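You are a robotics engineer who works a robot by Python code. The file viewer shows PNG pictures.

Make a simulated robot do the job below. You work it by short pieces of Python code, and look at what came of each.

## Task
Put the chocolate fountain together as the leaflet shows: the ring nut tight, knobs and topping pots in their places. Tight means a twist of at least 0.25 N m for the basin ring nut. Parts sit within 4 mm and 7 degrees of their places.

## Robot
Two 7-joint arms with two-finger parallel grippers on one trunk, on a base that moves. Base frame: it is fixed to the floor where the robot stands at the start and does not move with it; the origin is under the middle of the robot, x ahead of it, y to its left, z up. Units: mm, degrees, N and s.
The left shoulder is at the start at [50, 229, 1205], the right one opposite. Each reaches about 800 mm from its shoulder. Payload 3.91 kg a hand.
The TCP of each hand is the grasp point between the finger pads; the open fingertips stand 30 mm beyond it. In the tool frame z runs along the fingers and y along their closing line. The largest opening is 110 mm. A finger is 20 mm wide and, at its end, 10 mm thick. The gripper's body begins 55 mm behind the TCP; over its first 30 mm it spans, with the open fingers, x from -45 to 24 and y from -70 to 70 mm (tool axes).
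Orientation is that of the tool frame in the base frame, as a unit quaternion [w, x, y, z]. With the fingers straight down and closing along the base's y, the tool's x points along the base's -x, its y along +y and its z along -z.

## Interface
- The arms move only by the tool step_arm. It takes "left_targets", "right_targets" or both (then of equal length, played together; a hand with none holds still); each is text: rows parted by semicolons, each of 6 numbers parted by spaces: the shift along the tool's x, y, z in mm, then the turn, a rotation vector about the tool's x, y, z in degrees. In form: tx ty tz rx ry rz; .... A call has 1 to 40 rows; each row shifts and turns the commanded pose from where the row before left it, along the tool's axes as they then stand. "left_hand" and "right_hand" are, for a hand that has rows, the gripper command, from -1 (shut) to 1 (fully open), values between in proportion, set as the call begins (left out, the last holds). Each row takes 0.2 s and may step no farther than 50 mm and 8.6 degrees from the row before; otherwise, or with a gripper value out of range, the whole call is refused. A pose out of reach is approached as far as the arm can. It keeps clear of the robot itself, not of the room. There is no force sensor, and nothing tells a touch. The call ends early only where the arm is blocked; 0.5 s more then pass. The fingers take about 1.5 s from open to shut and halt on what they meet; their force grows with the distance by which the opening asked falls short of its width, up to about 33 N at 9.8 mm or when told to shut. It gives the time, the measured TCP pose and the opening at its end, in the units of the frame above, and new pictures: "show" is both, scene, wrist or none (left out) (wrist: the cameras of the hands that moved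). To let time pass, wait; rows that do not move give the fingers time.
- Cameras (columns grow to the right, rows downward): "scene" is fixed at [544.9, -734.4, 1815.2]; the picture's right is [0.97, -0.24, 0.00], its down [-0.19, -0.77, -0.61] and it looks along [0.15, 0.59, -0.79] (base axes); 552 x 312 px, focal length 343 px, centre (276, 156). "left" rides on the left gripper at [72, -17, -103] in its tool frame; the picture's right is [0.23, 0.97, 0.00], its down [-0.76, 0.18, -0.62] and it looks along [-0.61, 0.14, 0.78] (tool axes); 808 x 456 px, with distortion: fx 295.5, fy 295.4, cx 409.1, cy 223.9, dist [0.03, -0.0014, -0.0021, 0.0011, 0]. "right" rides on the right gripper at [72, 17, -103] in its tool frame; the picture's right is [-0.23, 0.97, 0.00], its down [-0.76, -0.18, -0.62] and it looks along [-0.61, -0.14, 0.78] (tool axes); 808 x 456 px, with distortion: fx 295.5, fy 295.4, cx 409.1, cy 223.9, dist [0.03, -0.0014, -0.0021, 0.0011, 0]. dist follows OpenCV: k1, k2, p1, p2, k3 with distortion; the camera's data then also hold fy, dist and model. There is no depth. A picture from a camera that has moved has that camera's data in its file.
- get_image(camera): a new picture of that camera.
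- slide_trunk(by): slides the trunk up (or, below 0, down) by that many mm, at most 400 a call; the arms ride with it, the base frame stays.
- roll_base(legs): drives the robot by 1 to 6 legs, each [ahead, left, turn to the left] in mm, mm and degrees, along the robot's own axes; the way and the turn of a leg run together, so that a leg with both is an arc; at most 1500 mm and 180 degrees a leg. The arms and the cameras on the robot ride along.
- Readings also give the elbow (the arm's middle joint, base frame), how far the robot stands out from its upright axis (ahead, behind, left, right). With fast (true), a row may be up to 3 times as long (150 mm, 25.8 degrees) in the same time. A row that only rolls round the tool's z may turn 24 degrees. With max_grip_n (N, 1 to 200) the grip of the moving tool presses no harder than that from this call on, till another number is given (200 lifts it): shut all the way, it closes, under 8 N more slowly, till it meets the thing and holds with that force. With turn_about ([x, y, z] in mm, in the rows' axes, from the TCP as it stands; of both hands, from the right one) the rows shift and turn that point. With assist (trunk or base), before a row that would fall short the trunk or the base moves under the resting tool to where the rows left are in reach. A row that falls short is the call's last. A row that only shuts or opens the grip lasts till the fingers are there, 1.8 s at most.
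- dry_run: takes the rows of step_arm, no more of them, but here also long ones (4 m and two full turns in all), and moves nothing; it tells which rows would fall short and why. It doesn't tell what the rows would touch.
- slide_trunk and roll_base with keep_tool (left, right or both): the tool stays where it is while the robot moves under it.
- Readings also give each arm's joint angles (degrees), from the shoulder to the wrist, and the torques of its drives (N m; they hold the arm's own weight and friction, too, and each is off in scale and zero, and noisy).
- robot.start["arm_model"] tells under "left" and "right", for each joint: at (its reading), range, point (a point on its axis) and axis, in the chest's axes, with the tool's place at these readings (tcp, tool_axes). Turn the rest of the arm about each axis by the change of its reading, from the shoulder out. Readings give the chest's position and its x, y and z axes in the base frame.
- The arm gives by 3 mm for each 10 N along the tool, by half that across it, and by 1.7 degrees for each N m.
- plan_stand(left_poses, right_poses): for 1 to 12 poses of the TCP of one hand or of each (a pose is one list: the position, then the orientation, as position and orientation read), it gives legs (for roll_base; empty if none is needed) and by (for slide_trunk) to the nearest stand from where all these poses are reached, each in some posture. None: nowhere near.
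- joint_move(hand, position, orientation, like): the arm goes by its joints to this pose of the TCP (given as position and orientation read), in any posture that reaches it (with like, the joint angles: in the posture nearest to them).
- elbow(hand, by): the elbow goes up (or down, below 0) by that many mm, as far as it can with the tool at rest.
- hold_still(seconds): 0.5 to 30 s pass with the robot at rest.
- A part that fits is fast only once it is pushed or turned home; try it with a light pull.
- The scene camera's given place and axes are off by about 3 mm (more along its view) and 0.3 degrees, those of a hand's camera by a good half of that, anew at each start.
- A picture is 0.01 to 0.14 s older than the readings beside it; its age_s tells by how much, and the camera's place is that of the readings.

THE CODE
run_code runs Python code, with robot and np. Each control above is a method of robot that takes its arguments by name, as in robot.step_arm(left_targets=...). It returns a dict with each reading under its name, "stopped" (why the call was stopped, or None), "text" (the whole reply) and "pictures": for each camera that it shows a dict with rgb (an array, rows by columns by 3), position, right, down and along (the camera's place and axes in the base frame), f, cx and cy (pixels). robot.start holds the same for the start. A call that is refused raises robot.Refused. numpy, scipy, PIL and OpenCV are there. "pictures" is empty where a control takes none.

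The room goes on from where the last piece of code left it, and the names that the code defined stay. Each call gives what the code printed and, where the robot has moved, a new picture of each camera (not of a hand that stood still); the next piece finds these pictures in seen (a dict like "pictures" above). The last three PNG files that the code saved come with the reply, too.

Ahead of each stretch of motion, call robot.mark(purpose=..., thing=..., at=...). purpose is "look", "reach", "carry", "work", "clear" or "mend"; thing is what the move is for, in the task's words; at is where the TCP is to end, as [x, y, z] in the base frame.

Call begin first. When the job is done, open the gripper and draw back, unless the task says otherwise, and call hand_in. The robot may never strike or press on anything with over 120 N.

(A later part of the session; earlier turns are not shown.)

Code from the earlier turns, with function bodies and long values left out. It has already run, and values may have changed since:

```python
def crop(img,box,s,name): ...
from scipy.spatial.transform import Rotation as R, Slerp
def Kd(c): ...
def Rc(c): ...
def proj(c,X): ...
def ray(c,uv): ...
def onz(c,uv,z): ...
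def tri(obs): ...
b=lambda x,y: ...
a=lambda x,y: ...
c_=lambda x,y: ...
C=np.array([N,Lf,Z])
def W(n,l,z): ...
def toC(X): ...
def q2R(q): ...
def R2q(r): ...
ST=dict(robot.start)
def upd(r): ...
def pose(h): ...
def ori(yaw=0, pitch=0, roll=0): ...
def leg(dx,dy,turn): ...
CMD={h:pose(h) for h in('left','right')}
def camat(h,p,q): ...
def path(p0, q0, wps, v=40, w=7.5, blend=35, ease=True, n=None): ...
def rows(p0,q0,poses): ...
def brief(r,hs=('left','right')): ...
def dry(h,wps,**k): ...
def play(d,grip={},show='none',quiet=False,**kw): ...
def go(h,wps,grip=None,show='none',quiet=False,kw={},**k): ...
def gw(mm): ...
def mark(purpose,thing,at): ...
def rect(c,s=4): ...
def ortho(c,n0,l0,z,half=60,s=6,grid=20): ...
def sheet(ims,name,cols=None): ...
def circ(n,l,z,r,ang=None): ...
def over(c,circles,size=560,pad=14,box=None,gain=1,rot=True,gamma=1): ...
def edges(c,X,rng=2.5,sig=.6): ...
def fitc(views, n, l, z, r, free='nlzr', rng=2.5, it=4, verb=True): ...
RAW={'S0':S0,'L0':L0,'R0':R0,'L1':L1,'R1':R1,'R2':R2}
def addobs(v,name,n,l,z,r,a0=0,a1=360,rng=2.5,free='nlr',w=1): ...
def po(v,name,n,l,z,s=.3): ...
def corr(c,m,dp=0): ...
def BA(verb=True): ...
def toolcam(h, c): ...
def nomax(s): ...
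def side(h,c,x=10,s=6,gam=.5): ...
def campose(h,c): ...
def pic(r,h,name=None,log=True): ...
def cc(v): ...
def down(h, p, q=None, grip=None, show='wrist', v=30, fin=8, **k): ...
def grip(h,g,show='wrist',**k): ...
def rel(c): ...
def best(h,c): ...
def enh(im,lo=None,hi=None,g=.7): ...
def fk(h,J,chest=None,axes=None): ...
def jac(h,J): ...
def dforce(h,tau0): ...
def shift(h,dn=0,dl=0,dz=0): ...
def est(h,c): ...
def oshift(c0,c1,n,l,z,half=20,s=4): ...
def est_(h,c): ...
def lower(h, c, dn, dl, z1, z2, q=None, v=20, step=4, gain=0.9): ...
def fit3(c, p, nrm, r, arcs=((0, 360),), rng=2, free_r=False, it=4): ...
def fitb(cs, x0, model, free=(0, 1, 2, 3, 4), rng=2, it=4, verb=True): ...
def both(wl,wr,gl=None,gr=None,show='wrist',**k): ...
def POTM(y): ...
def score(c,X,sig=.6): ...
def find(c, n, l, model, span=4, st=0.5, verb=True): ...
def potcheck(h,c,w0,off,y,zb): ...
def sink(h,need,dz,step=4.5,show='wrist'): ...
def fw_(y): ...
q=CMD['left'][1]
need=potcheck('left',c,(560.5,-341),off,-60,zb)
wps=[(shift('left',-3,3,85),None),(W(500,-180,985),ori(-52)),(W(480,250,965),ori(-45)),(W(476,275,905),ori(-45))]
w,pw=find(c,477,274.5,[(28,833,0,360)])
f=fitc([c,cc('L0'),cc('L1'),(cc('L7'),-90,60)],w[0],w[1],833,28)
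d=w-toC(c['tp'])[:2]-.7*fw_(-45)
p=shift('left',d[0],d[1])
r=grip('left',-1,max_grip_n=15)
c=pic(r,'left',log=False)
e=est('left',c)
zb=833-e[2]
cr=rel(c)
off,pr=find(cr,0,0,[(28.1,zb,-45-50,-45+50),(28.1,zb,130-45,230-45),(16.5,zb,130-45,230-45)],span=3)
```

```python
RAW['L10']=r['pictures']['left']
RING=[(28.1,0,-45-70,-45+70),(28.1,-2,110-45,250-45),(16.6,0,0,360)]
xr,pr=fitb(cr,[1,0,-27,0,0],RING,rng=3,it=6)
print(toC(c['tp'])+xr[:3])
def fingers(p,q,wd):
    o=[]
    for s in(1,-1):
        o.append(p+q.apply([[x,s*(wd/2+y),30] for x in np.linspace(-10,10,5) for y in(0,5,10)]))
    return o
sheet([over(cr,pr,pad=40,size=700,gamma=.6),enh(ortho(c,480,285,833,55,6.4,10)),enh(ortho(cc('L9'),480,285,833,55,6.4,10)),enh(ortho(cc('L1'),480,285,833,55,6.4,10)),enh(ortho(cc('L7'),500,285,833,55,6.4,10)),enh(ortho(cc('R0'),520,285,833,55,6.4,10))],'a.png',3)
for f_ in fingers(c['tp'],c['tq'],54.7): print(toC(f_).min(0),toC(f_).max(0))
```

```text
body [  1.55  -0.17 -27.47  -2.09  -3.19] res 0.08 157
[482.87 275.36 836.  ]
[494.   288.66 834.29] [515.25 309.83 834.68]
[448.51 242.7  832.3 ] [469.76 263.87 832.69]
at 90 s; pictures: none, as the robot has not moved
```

View /workdir/runs/start0/a.png

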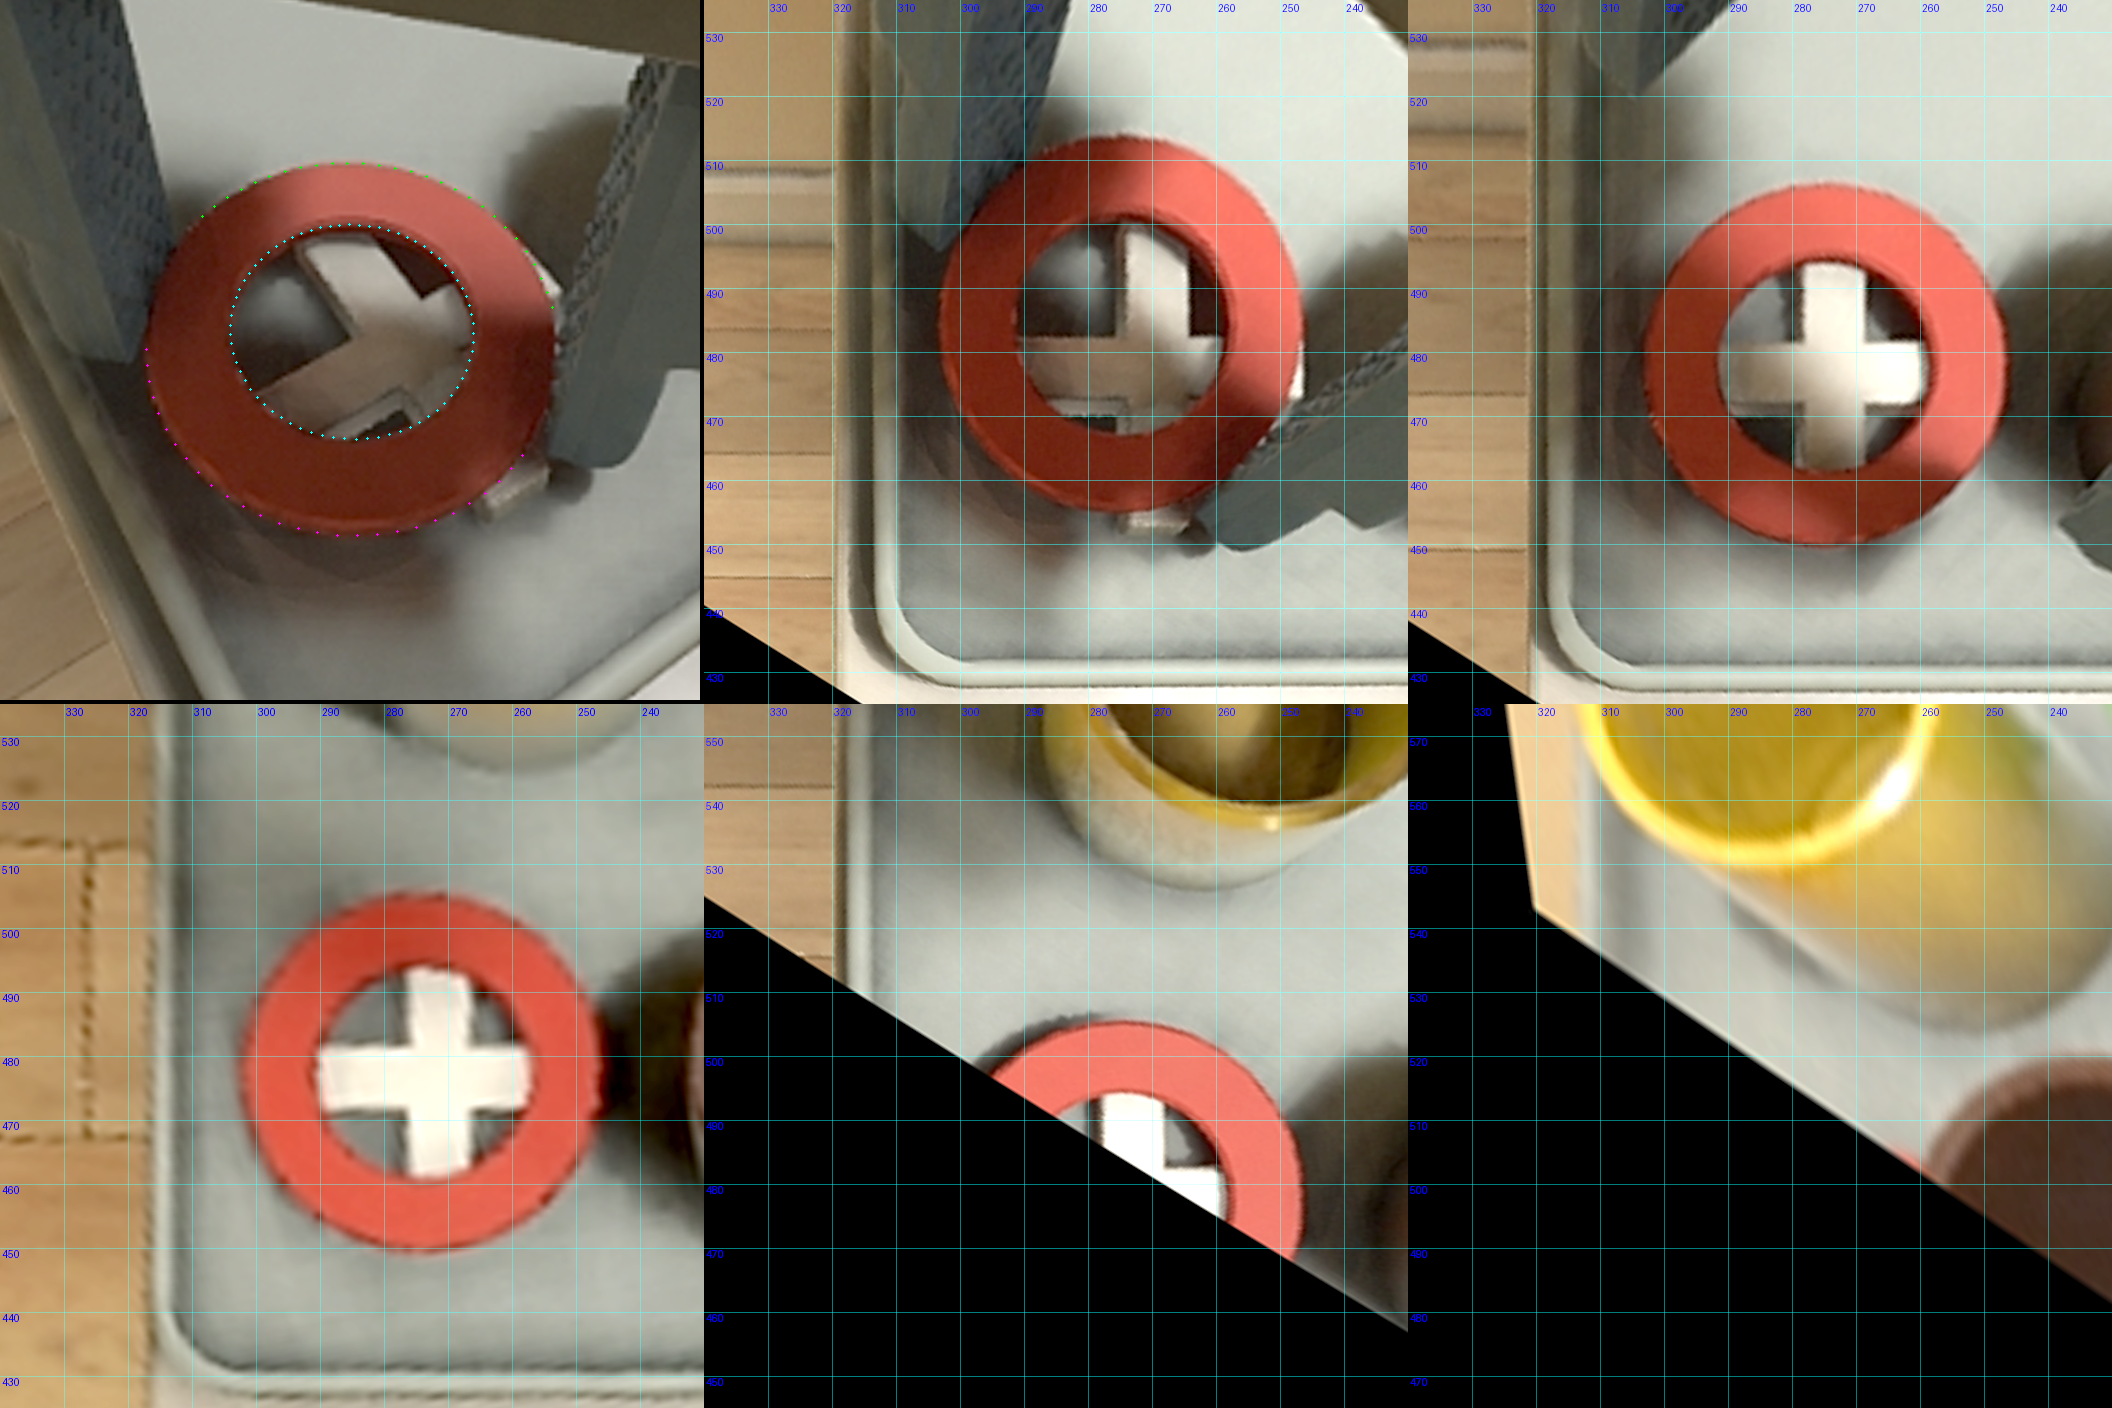

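```python
mark('carry','red seal ring',W(590,-180,935))
q=CMD['left'][1]
r=play({'left':[(shift('left',1,0,7),q),(shift('left',1,0,16),q),(shift('left',1,0,28),q)]},show='wrist');c=pic(r,'left',log=False);e=est('left',c);cr=rel(c)
xr,pr=fitb(cr,[1.5,0,-27.5,-1,-1.8],RING,rng=3,it=6)
sheet([over(cr,pr,pad=40,size=800,gamma=.6)],'a.png')
```

```text
left C [477.89 275.6  884.1 ] err [-0.7  -0.73 -2.2 ] rot [0.32 0.07 0.36] grip 54.7 J [54.7, 89.7, -80.4, 114.3, 78.5, -67.0, -14.8]
t 91.1 chest [ 134.54 -141.09 1206.8 ] stopped None
left cam-derived C [478.26 276.63 886.26] err [-0.33  0.3  -0.04] rot [0.29 0.04 0.22]
est [478.22 275.68 885.26] err [-0.37 -0.65 -1.04] fk-cam [ 0.25 -1.83 -0.85]
  body [  0.98  -0.65 -27.58  -1.17  -1.75] res 0.17 137
at 91 s; pictures: scene, left, a.png
```

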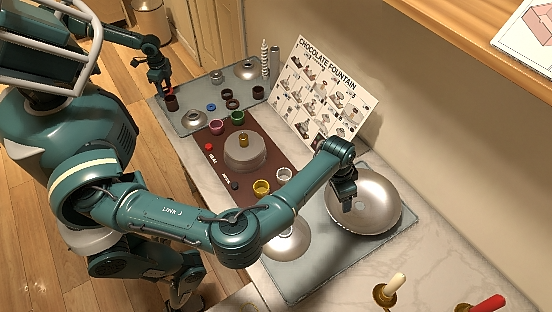

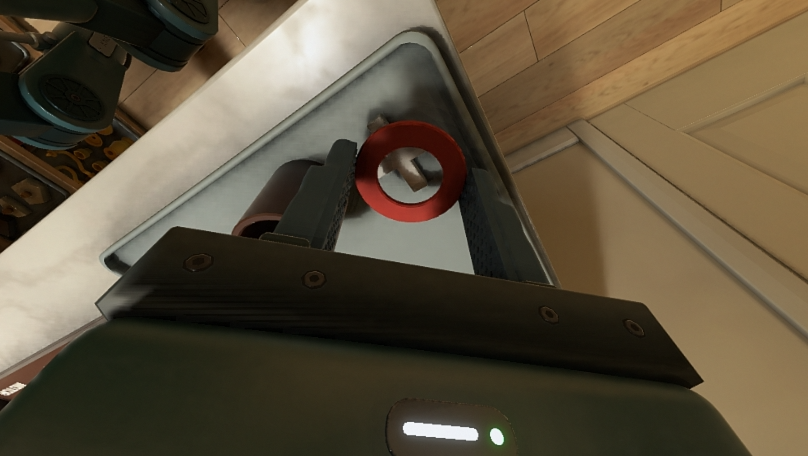

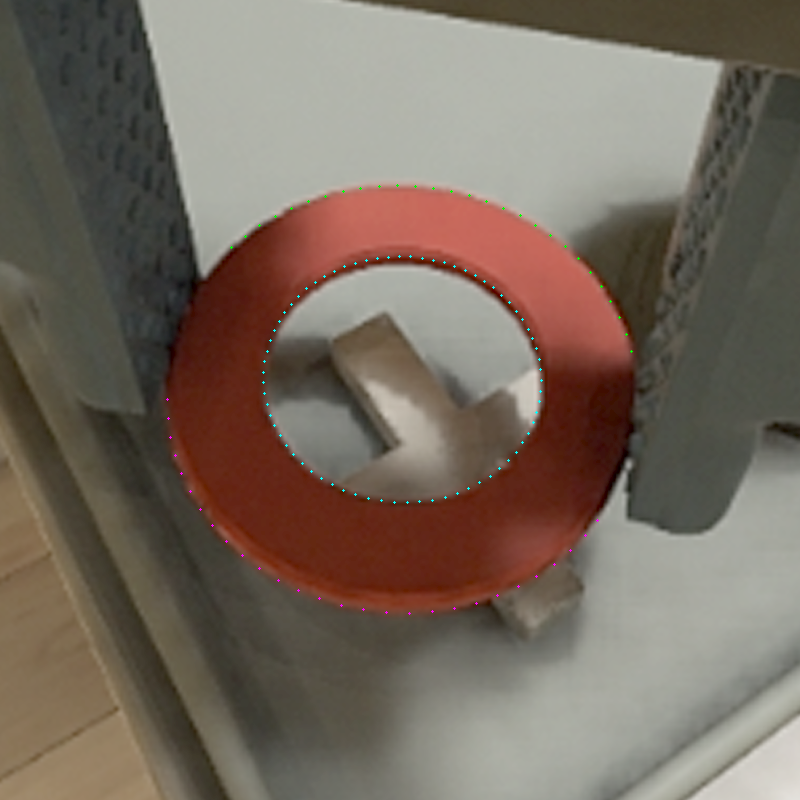

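```python
wps=[(shift('left',0,0,70),None),(W(570,-110,1020),None),(W(589.5,-179.5,1012),None)]
r=go('left',wps,show='wrist',blend=60,v=40);c=pic(r,'left','L11');cr=rel(c);e=est('left',c)
xr,pr=fitb(cr,xr,RING,rng=2,it=4)
wh,ph=find(c,590.5,-180.3,[(67,903.7,60-45,300-45)])
fh=fitc([(c,60-45,300-45)],wh[0],wh[1],903.7,67,'nlr')
sheet([over(c,[(590.5,-180.3,903.7,15),(590.5,-180.3,943,15),(590.5,-180.3,964,4)],pad=40,size=800,gamma=.7),over(c,[fh],pad=10,size=800,gamma=.7)],'a.png')
```

```text
left C [ 591.45 -182.48 1013.2 ] err [ 1.95 -2.98  1.2 ] rot [-0.16 -0.04 -0.23] grip 54.7 J [81.1, 9.9, -79.2, 85.0, 80.4, -98.1, 31.3]
t 94.5 chest [ 134.43 -139.89 1205.3 ] stopped None
left cam-derived C [ 590.53 -180.99 1013.02] err [ 1.03 -1.49  1.02] rot [-0.21  0.02 -0.13]
est [ 591.24 -181.38 1012.56] err [ 1.74 -1.88  0.56] fk-cam [ 1.21  0.31 -1.56]
  body [  1.5   -1.27 -28.86  -2.04  -0.9 ] res 0.17 130
  found [ 591.01 -180.5 ] score 6.0
  fit n 590.3 l -180.1 z 903.7 r 66.41 res [(51, 0.13)]
at 95 s; pictures: scene, left, a.png
```

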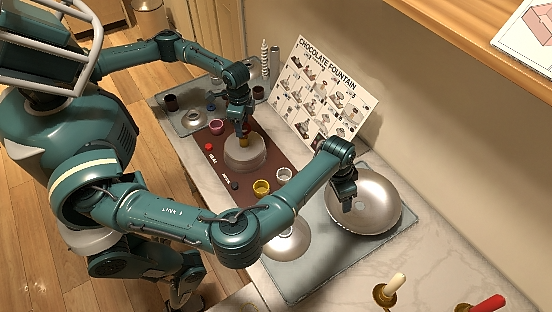

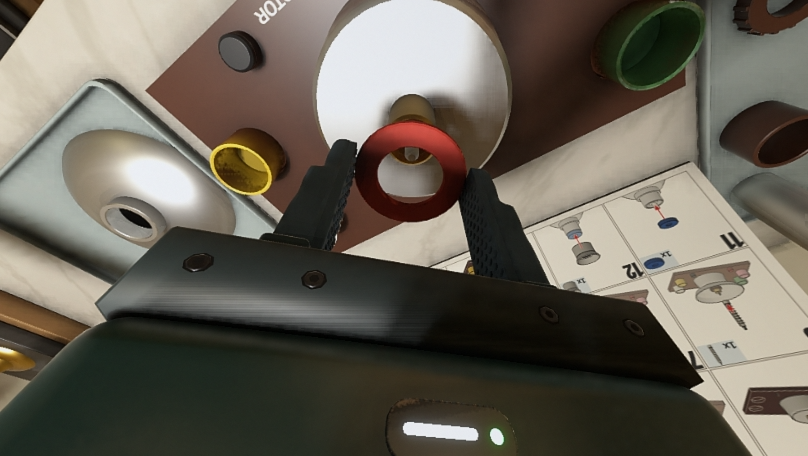

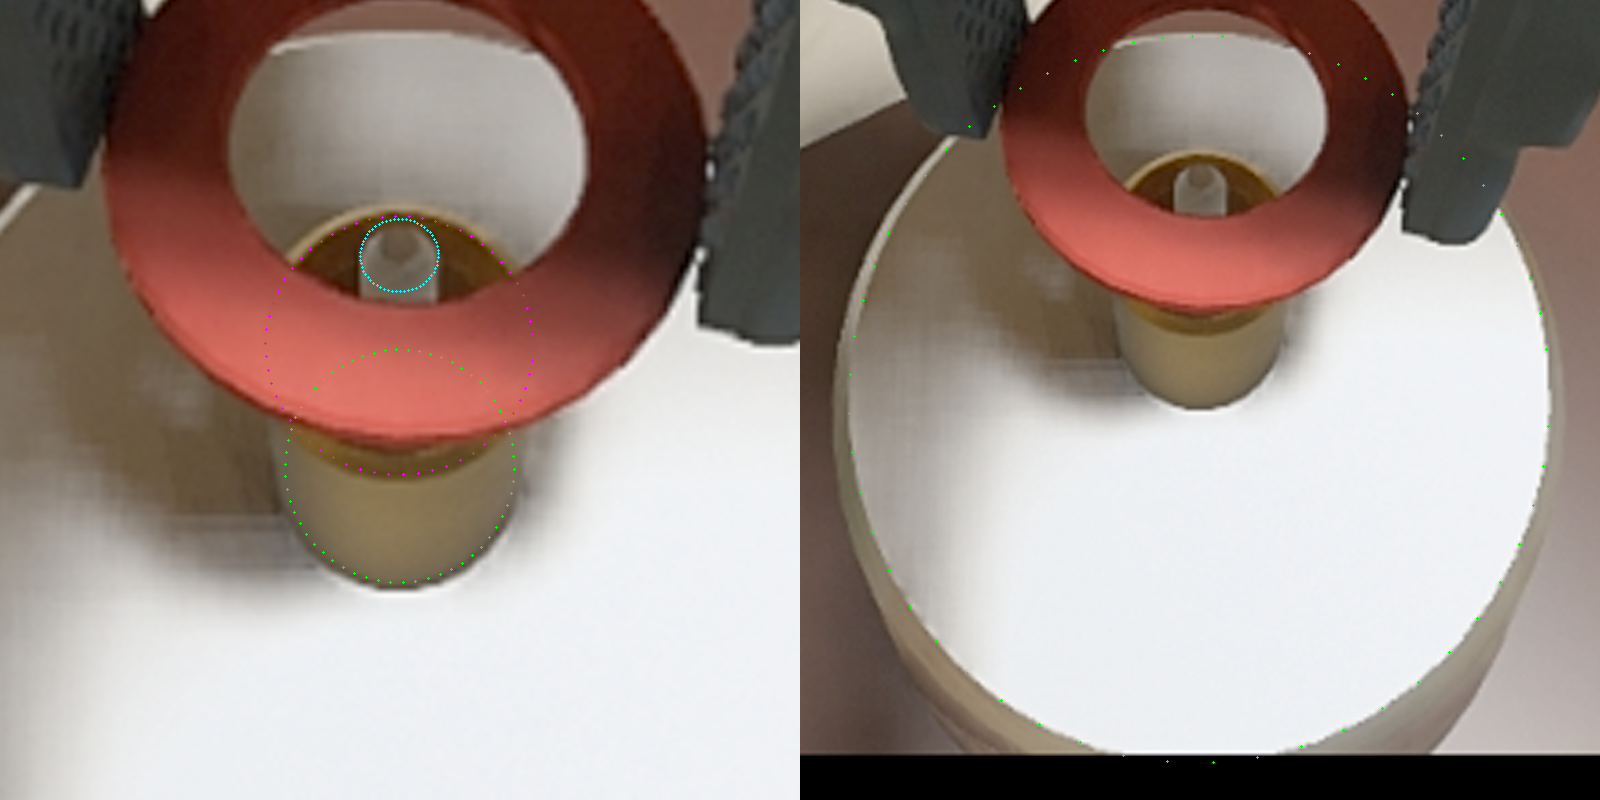

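```python
fp=fitc([(c,110-45,250-45)],590.3,-180.2,903.7,16,'nlr')
r=down('left',shift('left',-1.2,1.5,-36),v=15);c=pic(r,'left','L12',log=False);cr=rel(c);e=est('left',c)
xr,pr=fitb(cr,xr,RING,rng=2,it=4)
wh,ph=find(c,590.5,-180.3,[(66.4,903.7,60-45,125-45),(66.4,903.7,235-45,300-45),(15.9,903.7,130-45,230-45)])
print('need',wh-toC(c['tp'])[:2]-xr[:2])
sheet([over(c,[(wh[0],wh[1],903.7,15.9),(wh[0],wh[1],943,15.9),(wh[0],wh[1],964,4)],pad=30,size=900,gamma=.7)],'a.png')
```

```text
fit n 590.5 l -180.2 z 903.7 r 15.99 res [(35, 0.01)]
left C [ 589.28 -178.97  976.6 ] err [ 0.98 -0.97  0.6 ] rot [-0.22 -0.13 -0.23] grip 54.7 J [77.7, 10.7, -81.2, 85.4, 77.3, -95.1, 30.9]
t 95.7 chest [ 134.46 -139.79 1205.3 ] stopped None
left cam-derived C [ 590.7  -176.85  977.68] err [2.4  1.15 1.68] rot [-0.39 -0.1  -0.14]
est [ 590.26 -177.72  976.83] err [1.96 0.28 0.83] fk-cam [ 0.09 -0.47 -1.47]
  body [  1.54  -1.3  -28.99  -2.41  -0.47] res 0.21 143
  found [ 592.14 -179.37] score 6.2
need [-0.11 -1.22]
at 96 s; pictures: scene, left, a.png
```

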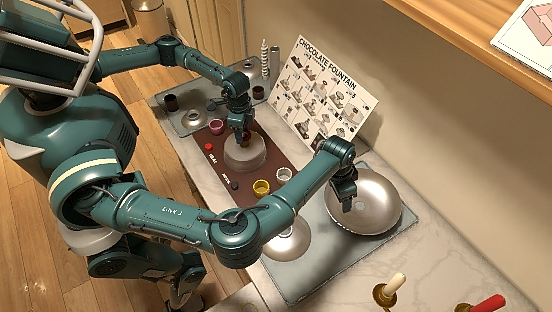

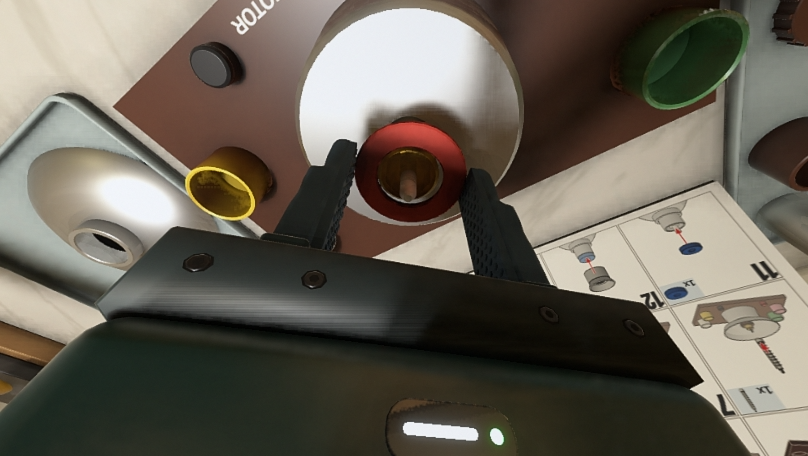

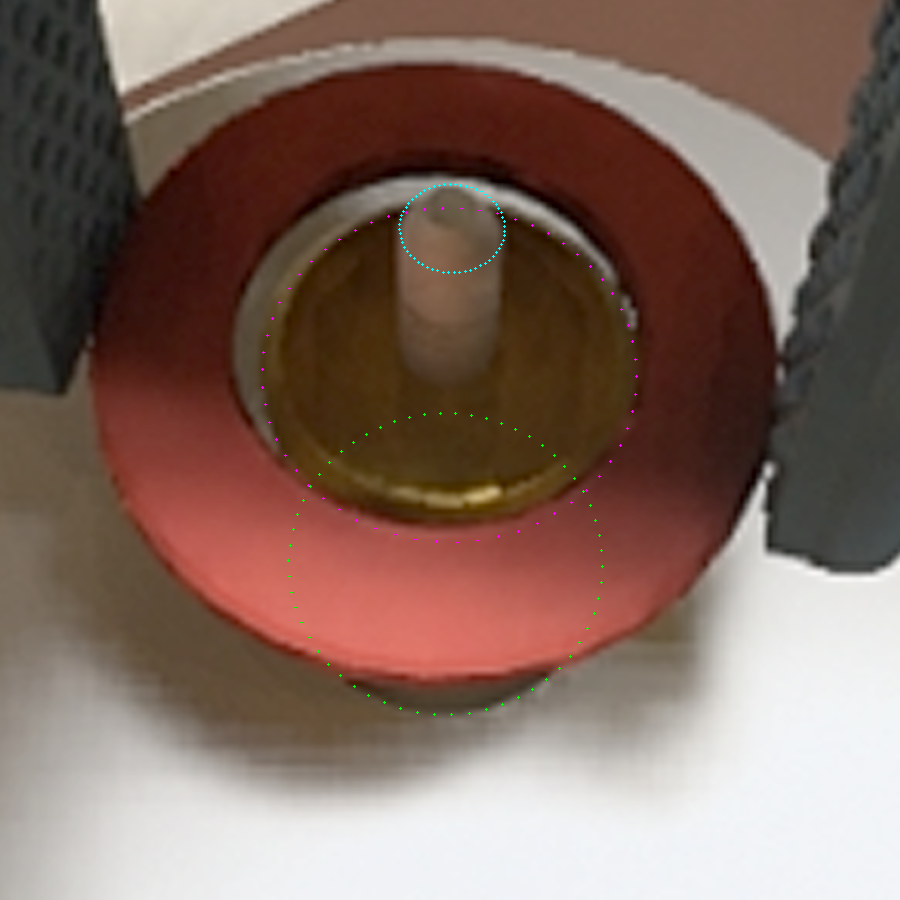

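```python
p0,q=CMD['left'];tau0=np.array(ST['left_joint torques'])
r=play({'left':[(p0+W(-.3,-1,-z),q) for z in(1,4,8,14,24,34,39,41.5)]},show='wrist');c=pic(r,'left',log=False);cr=rel(c);e=est('left',c);dforce('left',tau0)
xr,pr=fitb(cr,xr,RING[:2],rng=2,it=4)
sheet([over(cr,pr,pad=30,size=800,gamma=.7)],'a.png')
```

```text
left C [ 589.71 -179.55  942.3 ] err [ 1.71 -0.55  7.8 ] rot [-0.46 -0.52  0.61] grip 54.7 J [74.4, 10.3, -83.0, 84.1, 73.9, -92.0, 31.1]
t 97.6 chest [ 132.81 -139.96 1206.4 ] stopped None
left cam-derived C [ 589.06 -178.31  943.23] err [1.06 0.69 8.73] rot [-0.33 -0.55  0.59]
est [ 589.5  -179.18  943.03] err [ 1.5  -0.18  8.53] fk-cam [ 0.68 -1.38  0.34]
hand pushes: F [  0.8   -5.29 -17.2 ] M [ 0.44  0.52 -0.22]
  body [ -0.52  -0.73 -24.38   3.02   0.78] res 0.19 32
at 98 s; pictures: scene, left, a.png
```

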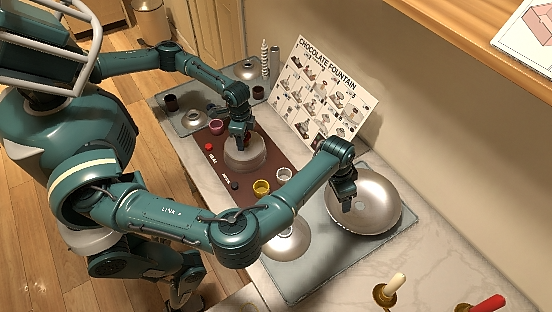

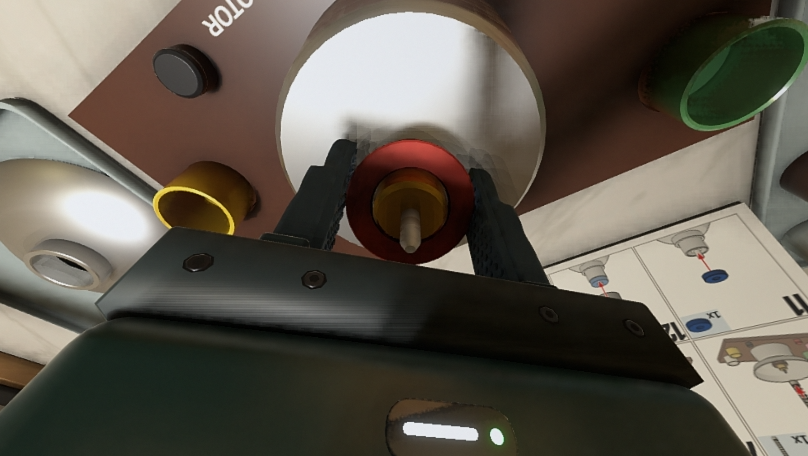

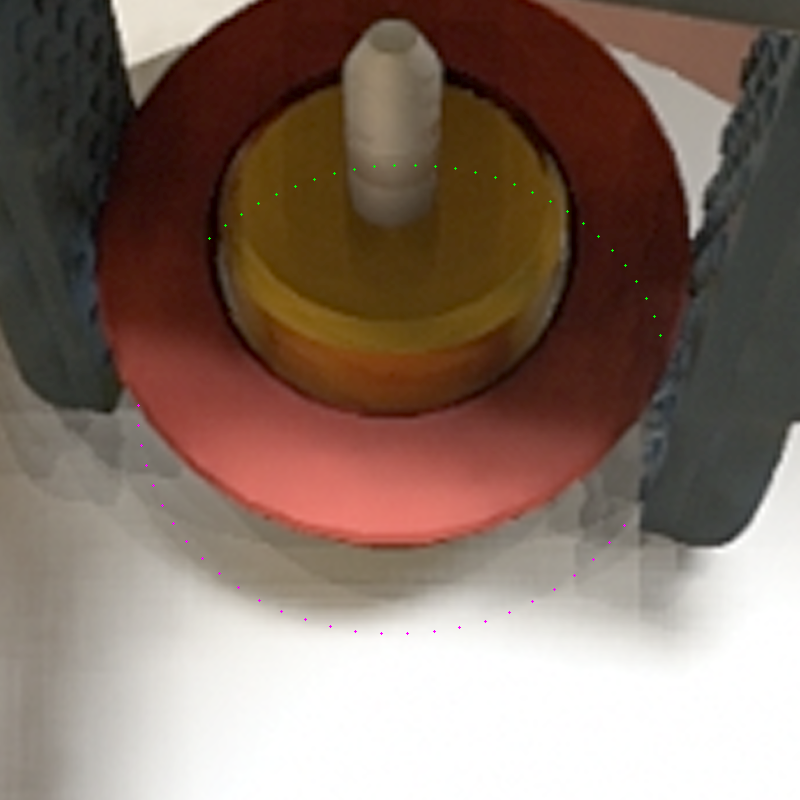

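```python
RAW['L13']=r['pictures']['left']
def cost_tilt(cr,x,model):
    Q=R.from_rotvec([-x[4],x[3],0],degrees=True);s=[]
    for m in model:
        a=np.radians(np.arange(m[2],m[3],6.));s.append(score(cr,(x[:3]+Q.apply(np.c_[m[0]*np.cos(a),m[0]*np.sin(a),0*a+m[1]]))@C))
    return np.concatenate(s).mean()
RG=[(28.1,0,-45-70,-45+70),(28.1,0,110-45,250-45),(16.7,0,60-45,300-45)]
F=fw_(-45);bb=[]
for t in np.arange(-30,5,2.5):
    for z in np.arange(-14,2,1.):
        for f in np.arange(-4,4,1.):
            x=np.array([f*F[0],f*F[1],z,t*F[0],t*F[1]]);bb.append((cost_tilt(cr,x,RG),tuple(x)))
s_,x=max(bb);print(s_,x)
xr,pr=fitb(cr,x,RG,rng=1.5,it=4);print(toC(c['tp'])+xr[:3])
wh,ph=find(c,590.5,-180.3,[(66.4,903.7,60-45,300-45)])
sheet([over(cr,pr+[circ(wh[0]-toC(c['tp'])[0],wh[1]-toC(c['tp'])[1],943-c['tp'][2],16)],pad=20,size=900,gamma=.6)],'a.png')
```

```text
6.057773739694462 (np.float64(0.0), np.float64(-0.0), np.float64(0.0), np.float64(-10.606601717798213), np.float64(10.606601717798211))
  body [  0.96  -0.65  -2.24 -15.43  10.86] res 0.09 111
[ 590.02 -178.96  940.99]
  found [ 590.59 -179.36] score 6.7
at 98 s; pictures: a.png
```

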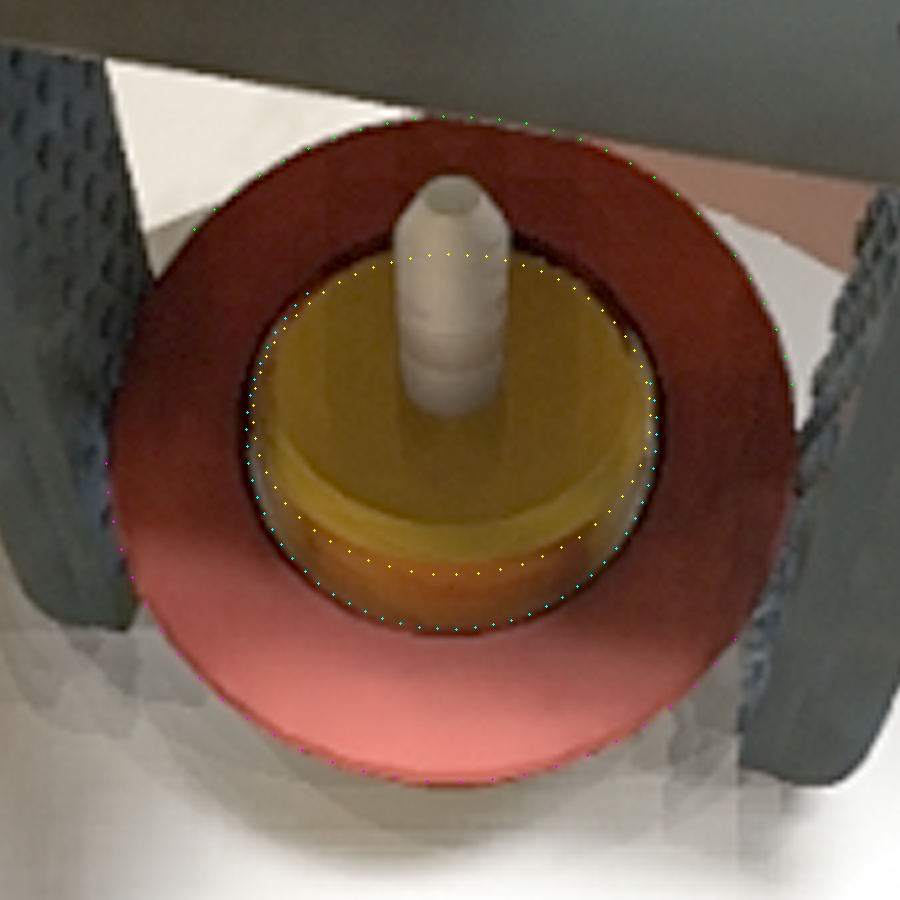

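```python
mark('mend','red seal ring',W(590,-180,938))
p0=CMD['left'][0];f3=W(F[0],F[1],0)
ps=[(p0+[0,0,9],ori(-45)),(p0+[0,0,9.5]+.3*f3,ori(-45,-5)),(p0+[0,0,9]+.7*f3,ori(-45,-10)),(p0+[0,0,8]+1.2*f3,ori(-45,-15))]
r=play({'left':ps},show='wrist');c=pic(r,'left',log=False);cr=rel(c);e=est('left',c);dforce('left',tau0)
xr,pr=fitb(cr,[.5,-.3,-2.5,-5,1],RG,rng=3,it=6);print(toC(c['tp'])+xr[:3])
sheet([over(cr,pr,pad=20,size=900,gamma=.6)],'a.png')
```

```text
left C [ 590.5  -179.72  943.8 ] err [1.65 0.13 1.3 ] rot [-0.33 -0.24 -0.06] grip 54.6 J [76.2, 1.5, -84.2, 67.7, 81.2, -103.1, 24.2]
t 98.9 chest [ 132.62 -140.21 1207.2 ] stopped None
left cam-derived C [ 588.81 -178.59  945.26] err [-0.03  1.26  2.76] rot [-0.38 -0.09  0.03]
est [ 589.5  -179.2   944.56] err [0.66 0.65 2.06] fk-cam [ 0.39 -0.69 -0.65]
hand pushes: F [ 3.99 -5.9  -3.02] M [ 1.94  0.93 -0.33]
  body [ -0.57  -0.21  -3.07 -24.43  11.32] res 0.18 113
[ 588.24 -178.8   942.2 ]
at 99 s; pictures: scene, left, a.png
```

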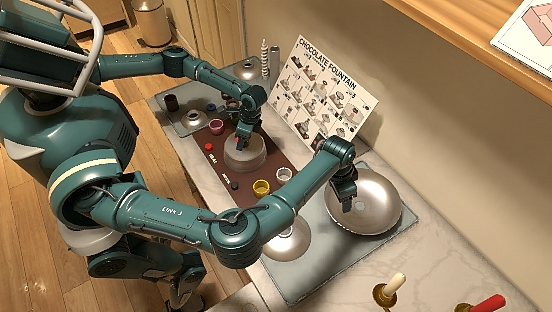

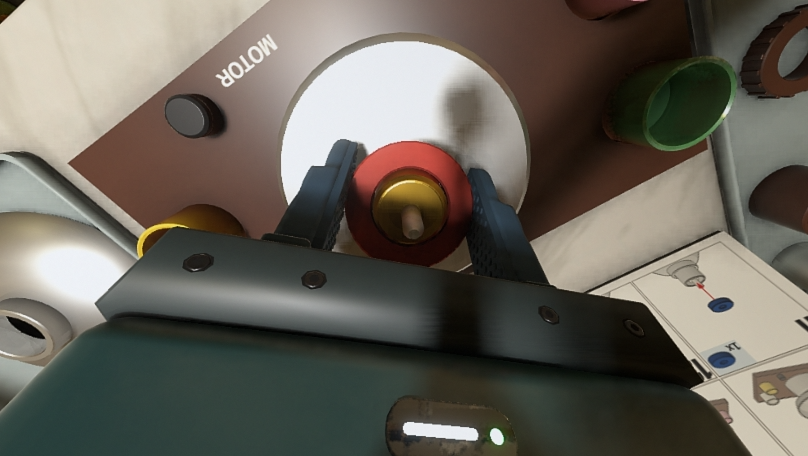

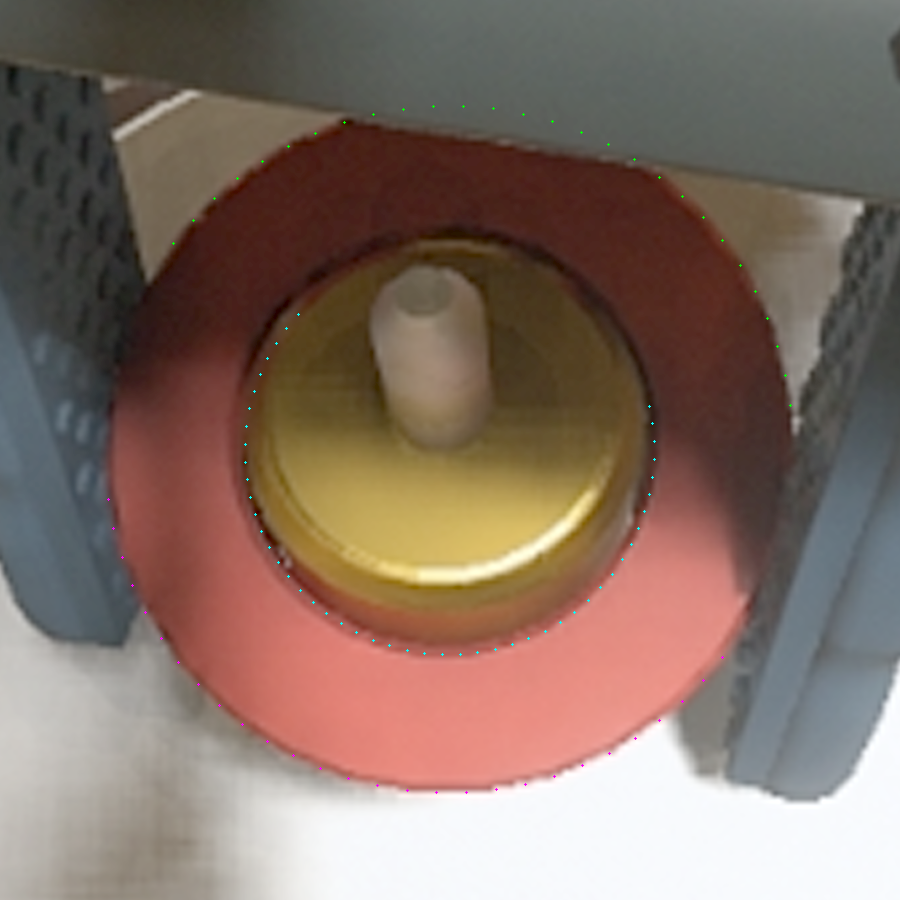

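```python
RAW['L14']=r['pictures']['left']
wh,ph=find(c,590.5,-180.3,[(66.4,903.7,60-45,300-45)])
ft=fitc([c],wh[0],wh[1],943,13.5,'nlr',rng=1.2)
c13=cc('L13');ft13=fitc([c13],590.6,-179.4,943,13.5,'nlr',rng=1.2)
xr,pr=fitb(cr,[.5,-.3,-2.5,-4.8,.3],RG,free=(0,1,2),rng=2,it=4);print(toC(c['tp'])+xr[:3])
box=(335,125,150)
sheet([over(c13,[ft13],size=900,gamma=.6,box=box),over(c,[ft,(wh[0],wh[1],941,16)]+[p+c['tp'] for p in pr],size=900,gamma=.6,box=box)],'a.png')
```

```text
found [ 589.16 -179.31] score 5.4
  fit n 589.9 l -179.6 z 943.0 r 13.30 res [(50, 0.29)]
  fit n 591.1 l -180.0 z 943.0 r 13.56 res [(31, 0.25)]
  body [ 0.98 -0.58 -4.73 -4.8   0.3 ] res 0.32 91
[ 589.8  -179.18  940.53]
at 99 s; pictures: a.png
```

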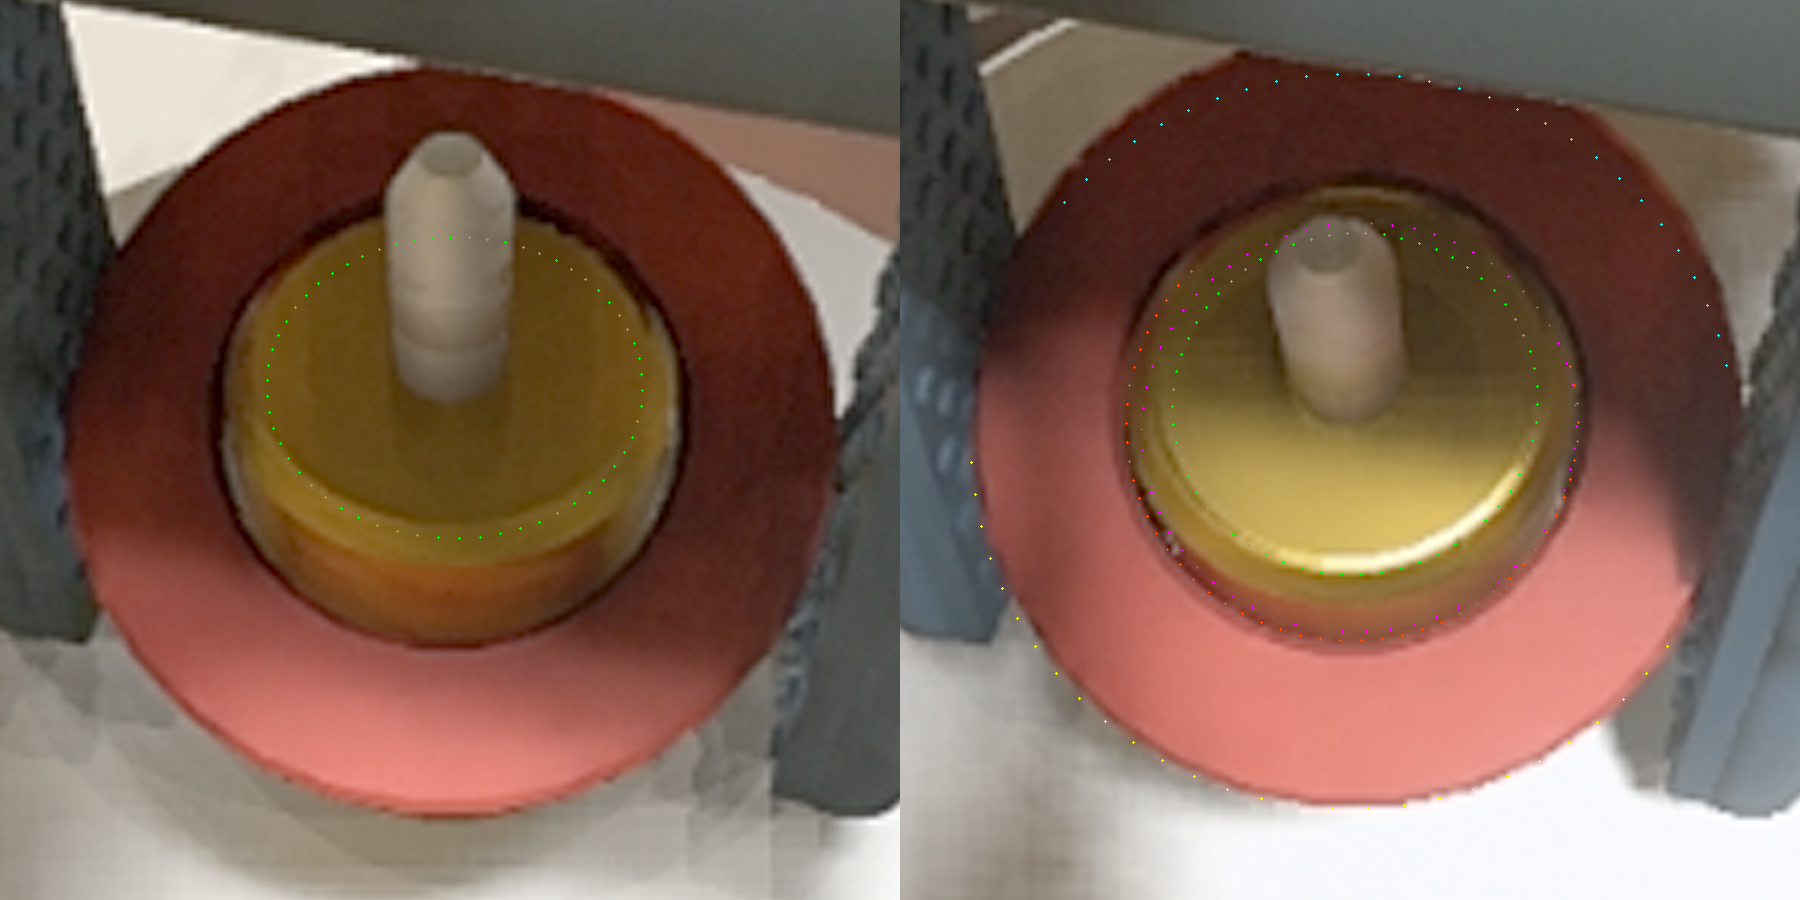

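```python
ims=[]
for v,arc in(('L13',(100-45,260-45)),('L14',(60-45,300-45)),('L12',(120-45,240-45))):
    cv_=cc(v);w_,_=find(cv_,590.5,-180,[(66.4,903.7,60-45,300-45)],span=3,verb=False)
    bs=max((score(cv_,circ(w_[0],w_[1],z,r_,np.arange(arc[0],arc[1],5.))).mean(),z,r_) for z in np.arange(943,950,.25) for r_ in np.arange(13,14.6,.2))
    print(v,w_,bs)
    ims.append(over(cv_,[(w_[0],w_[1],946,14),(w_[0],w_[1],944,16),(w_[0],w_[1],946,4),(w_[0],w_[1],966,2)],size=600,gamma=.6,pad=8))
sheet(ims,'a.png')
```

```text
L13 [ 590.59 -179.39] (np.float64(4.716262471711124), np.float64(946.5), np.float64(13.999999999999996))
L14 [ 589.28 -178.99] (np.float64(5.646880148684853), np.float64(949.75), np.float64(14.199999999999996))
L12 [ 592.07 -179.12] (np.float64(5.312943839482474), np.float64(943.75), np.float64(13.0))
at 99 s; pictures: a.png
```

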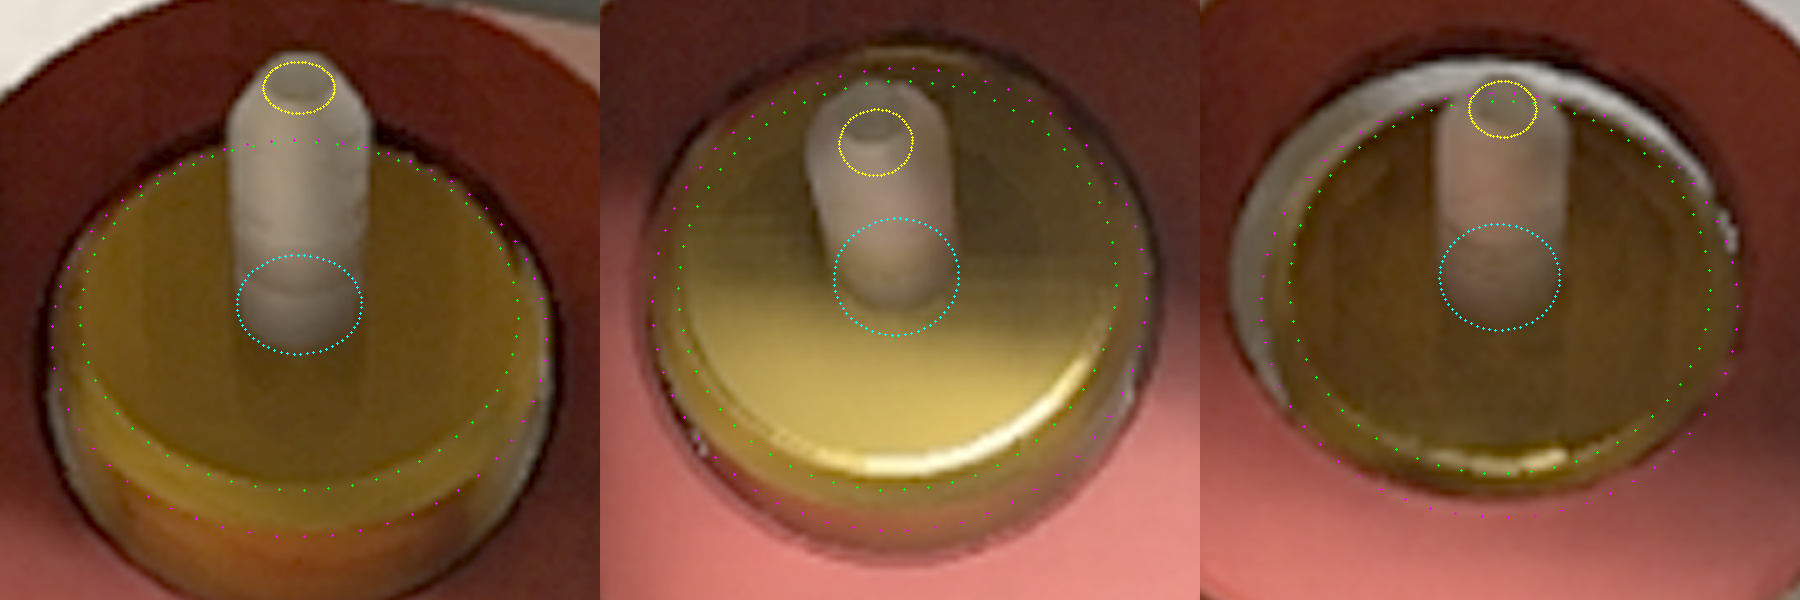

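```python
p0,q=CMD['left']
ps=[(p0+[0,0,7],q),(p0+[0,0,15],q),(p0+[0,0,16]+7*f3,q),(p0+[0,0,12]+7*f3,q),(p0+[0,0,8]+7*f3,q)]
r=play({'left':ps},show='wrist');c=pic(r,'left','L15',log=False);cr=rel(c);e=est('left',c)
def ringfit(cr,z0=-2.5):
    bb=[]
    for t in np.arange(-20,16,3.):
        for z in np.arange(z0-4,z0+5,1.5):
            for f in np.arange(-3,3.1,1.):
                x=np.array([f*F[0],f*F[1],z,t*F[0],t*F[1]]);bb.append((cost_tilt(cr,x,RG),tuple(x)))
    s_,x=max(bb);return fitb(cr,x,RG,rng=1.5,it=4)
xr,pr=ringfit(cr);print(toC(c['tp'])+xr[:3])
sheet([over(cr,pr,pad=20,size=900,gamma=.6)],'a.png')
```

```text
left C [ 593.96 -184.41  951.2 ] err [0.16 0.39 0.7 ] rot [-0.07  0.15  0.04] grip 54.6 J [78.0, 0.1, -84.9, 65.3, 82.9, -103.3, 23.4]
t 100.2 chest [ 132.89 -141.26 1204.8 ] stopped None
left cam-derived C [ 595.17 -185.18  951.57] err [ 1.37 -0.38  1.07] rot [-0.04  0.03  0.25]
est [ 594.43 -184.97  951.45] err [ 0.63 -0.18  0.95] fk-cam [-1.02 -0.15  0.02]
  body [ 0.7  -0.31 -3.71 -1.45 -3.47] res 0.22 125
[ 595.87 -185.49  947.86]
at 100 s; pictures: scene, left, a.png
```

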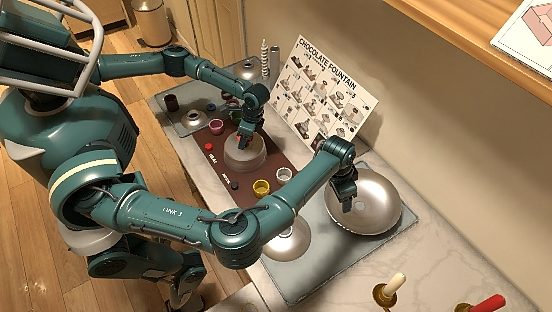

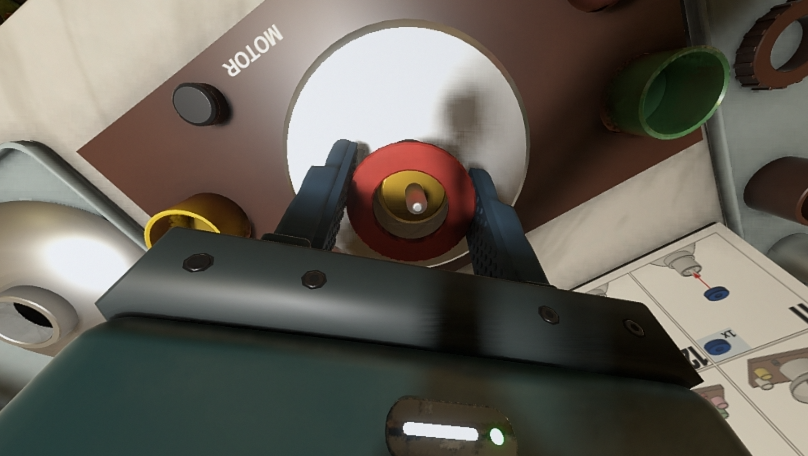

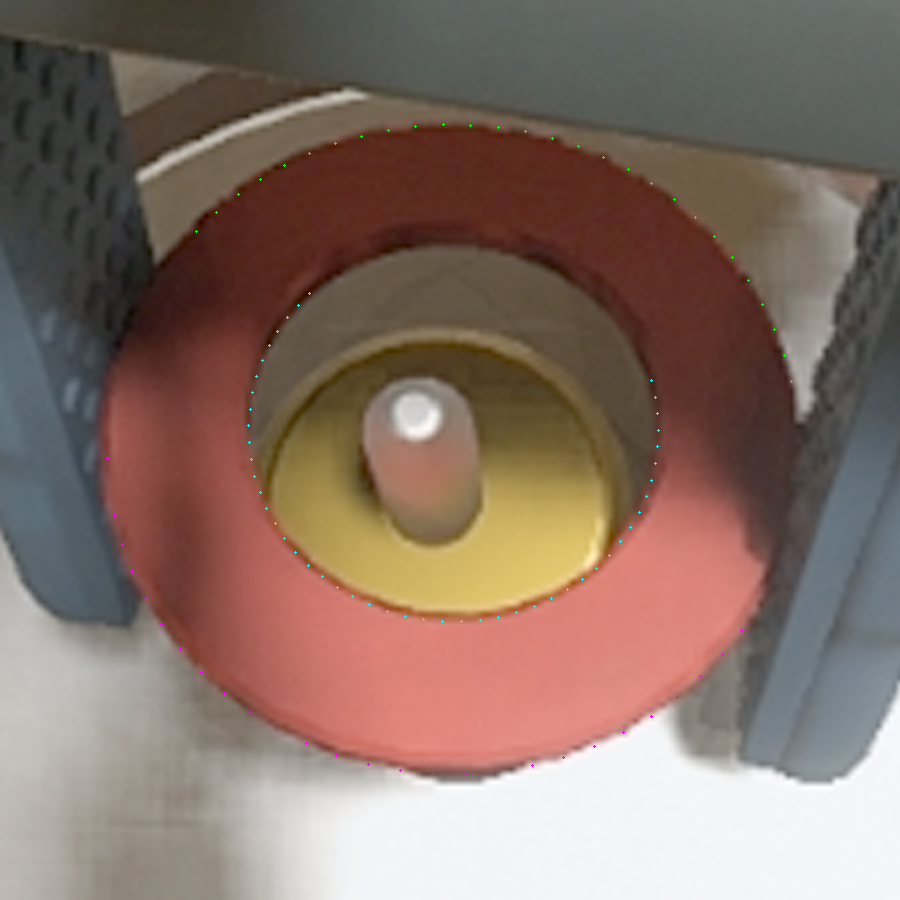

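```python
def holepost(c,zr,guess):
    out=[]
    for rr in(16.6,17,17.4):
        x,p=fitb(c,[guess[0],guess[1],0,0,0],[(rr,zr,100-45,260-45),(rr,zr-3,-70-45,70-45)],free=(0,1),rng=2);out.append((x,p))
    return out
o=holepost(c,948.5,(595.9,-185.5))
wp_,pp_=find(c,590.8,-180.3,[(14,945.7,-45-100,-45+90),(4,945.7,100-45,260-45)],span=2.5)
sheet([over(c,o[1][1]+pp_,pad=20,size=900,gamma=.6)],'a.png')
print('need',wp_-o[1][0][:2])
```

```text
body [ 596.53 -185.52    0.      0.      0.  ] res 0.42 72
  body [ 596.4  -185.44    0.      0.      0.  ] res 0.41 70
  body [ 596.21 -186.12    0.      0.      0.  ] res 0.33 61
  found [ 591.74 -180.77] score 6.7
need [-4.66  4.67]
at 100 s; pictures: a.png
```

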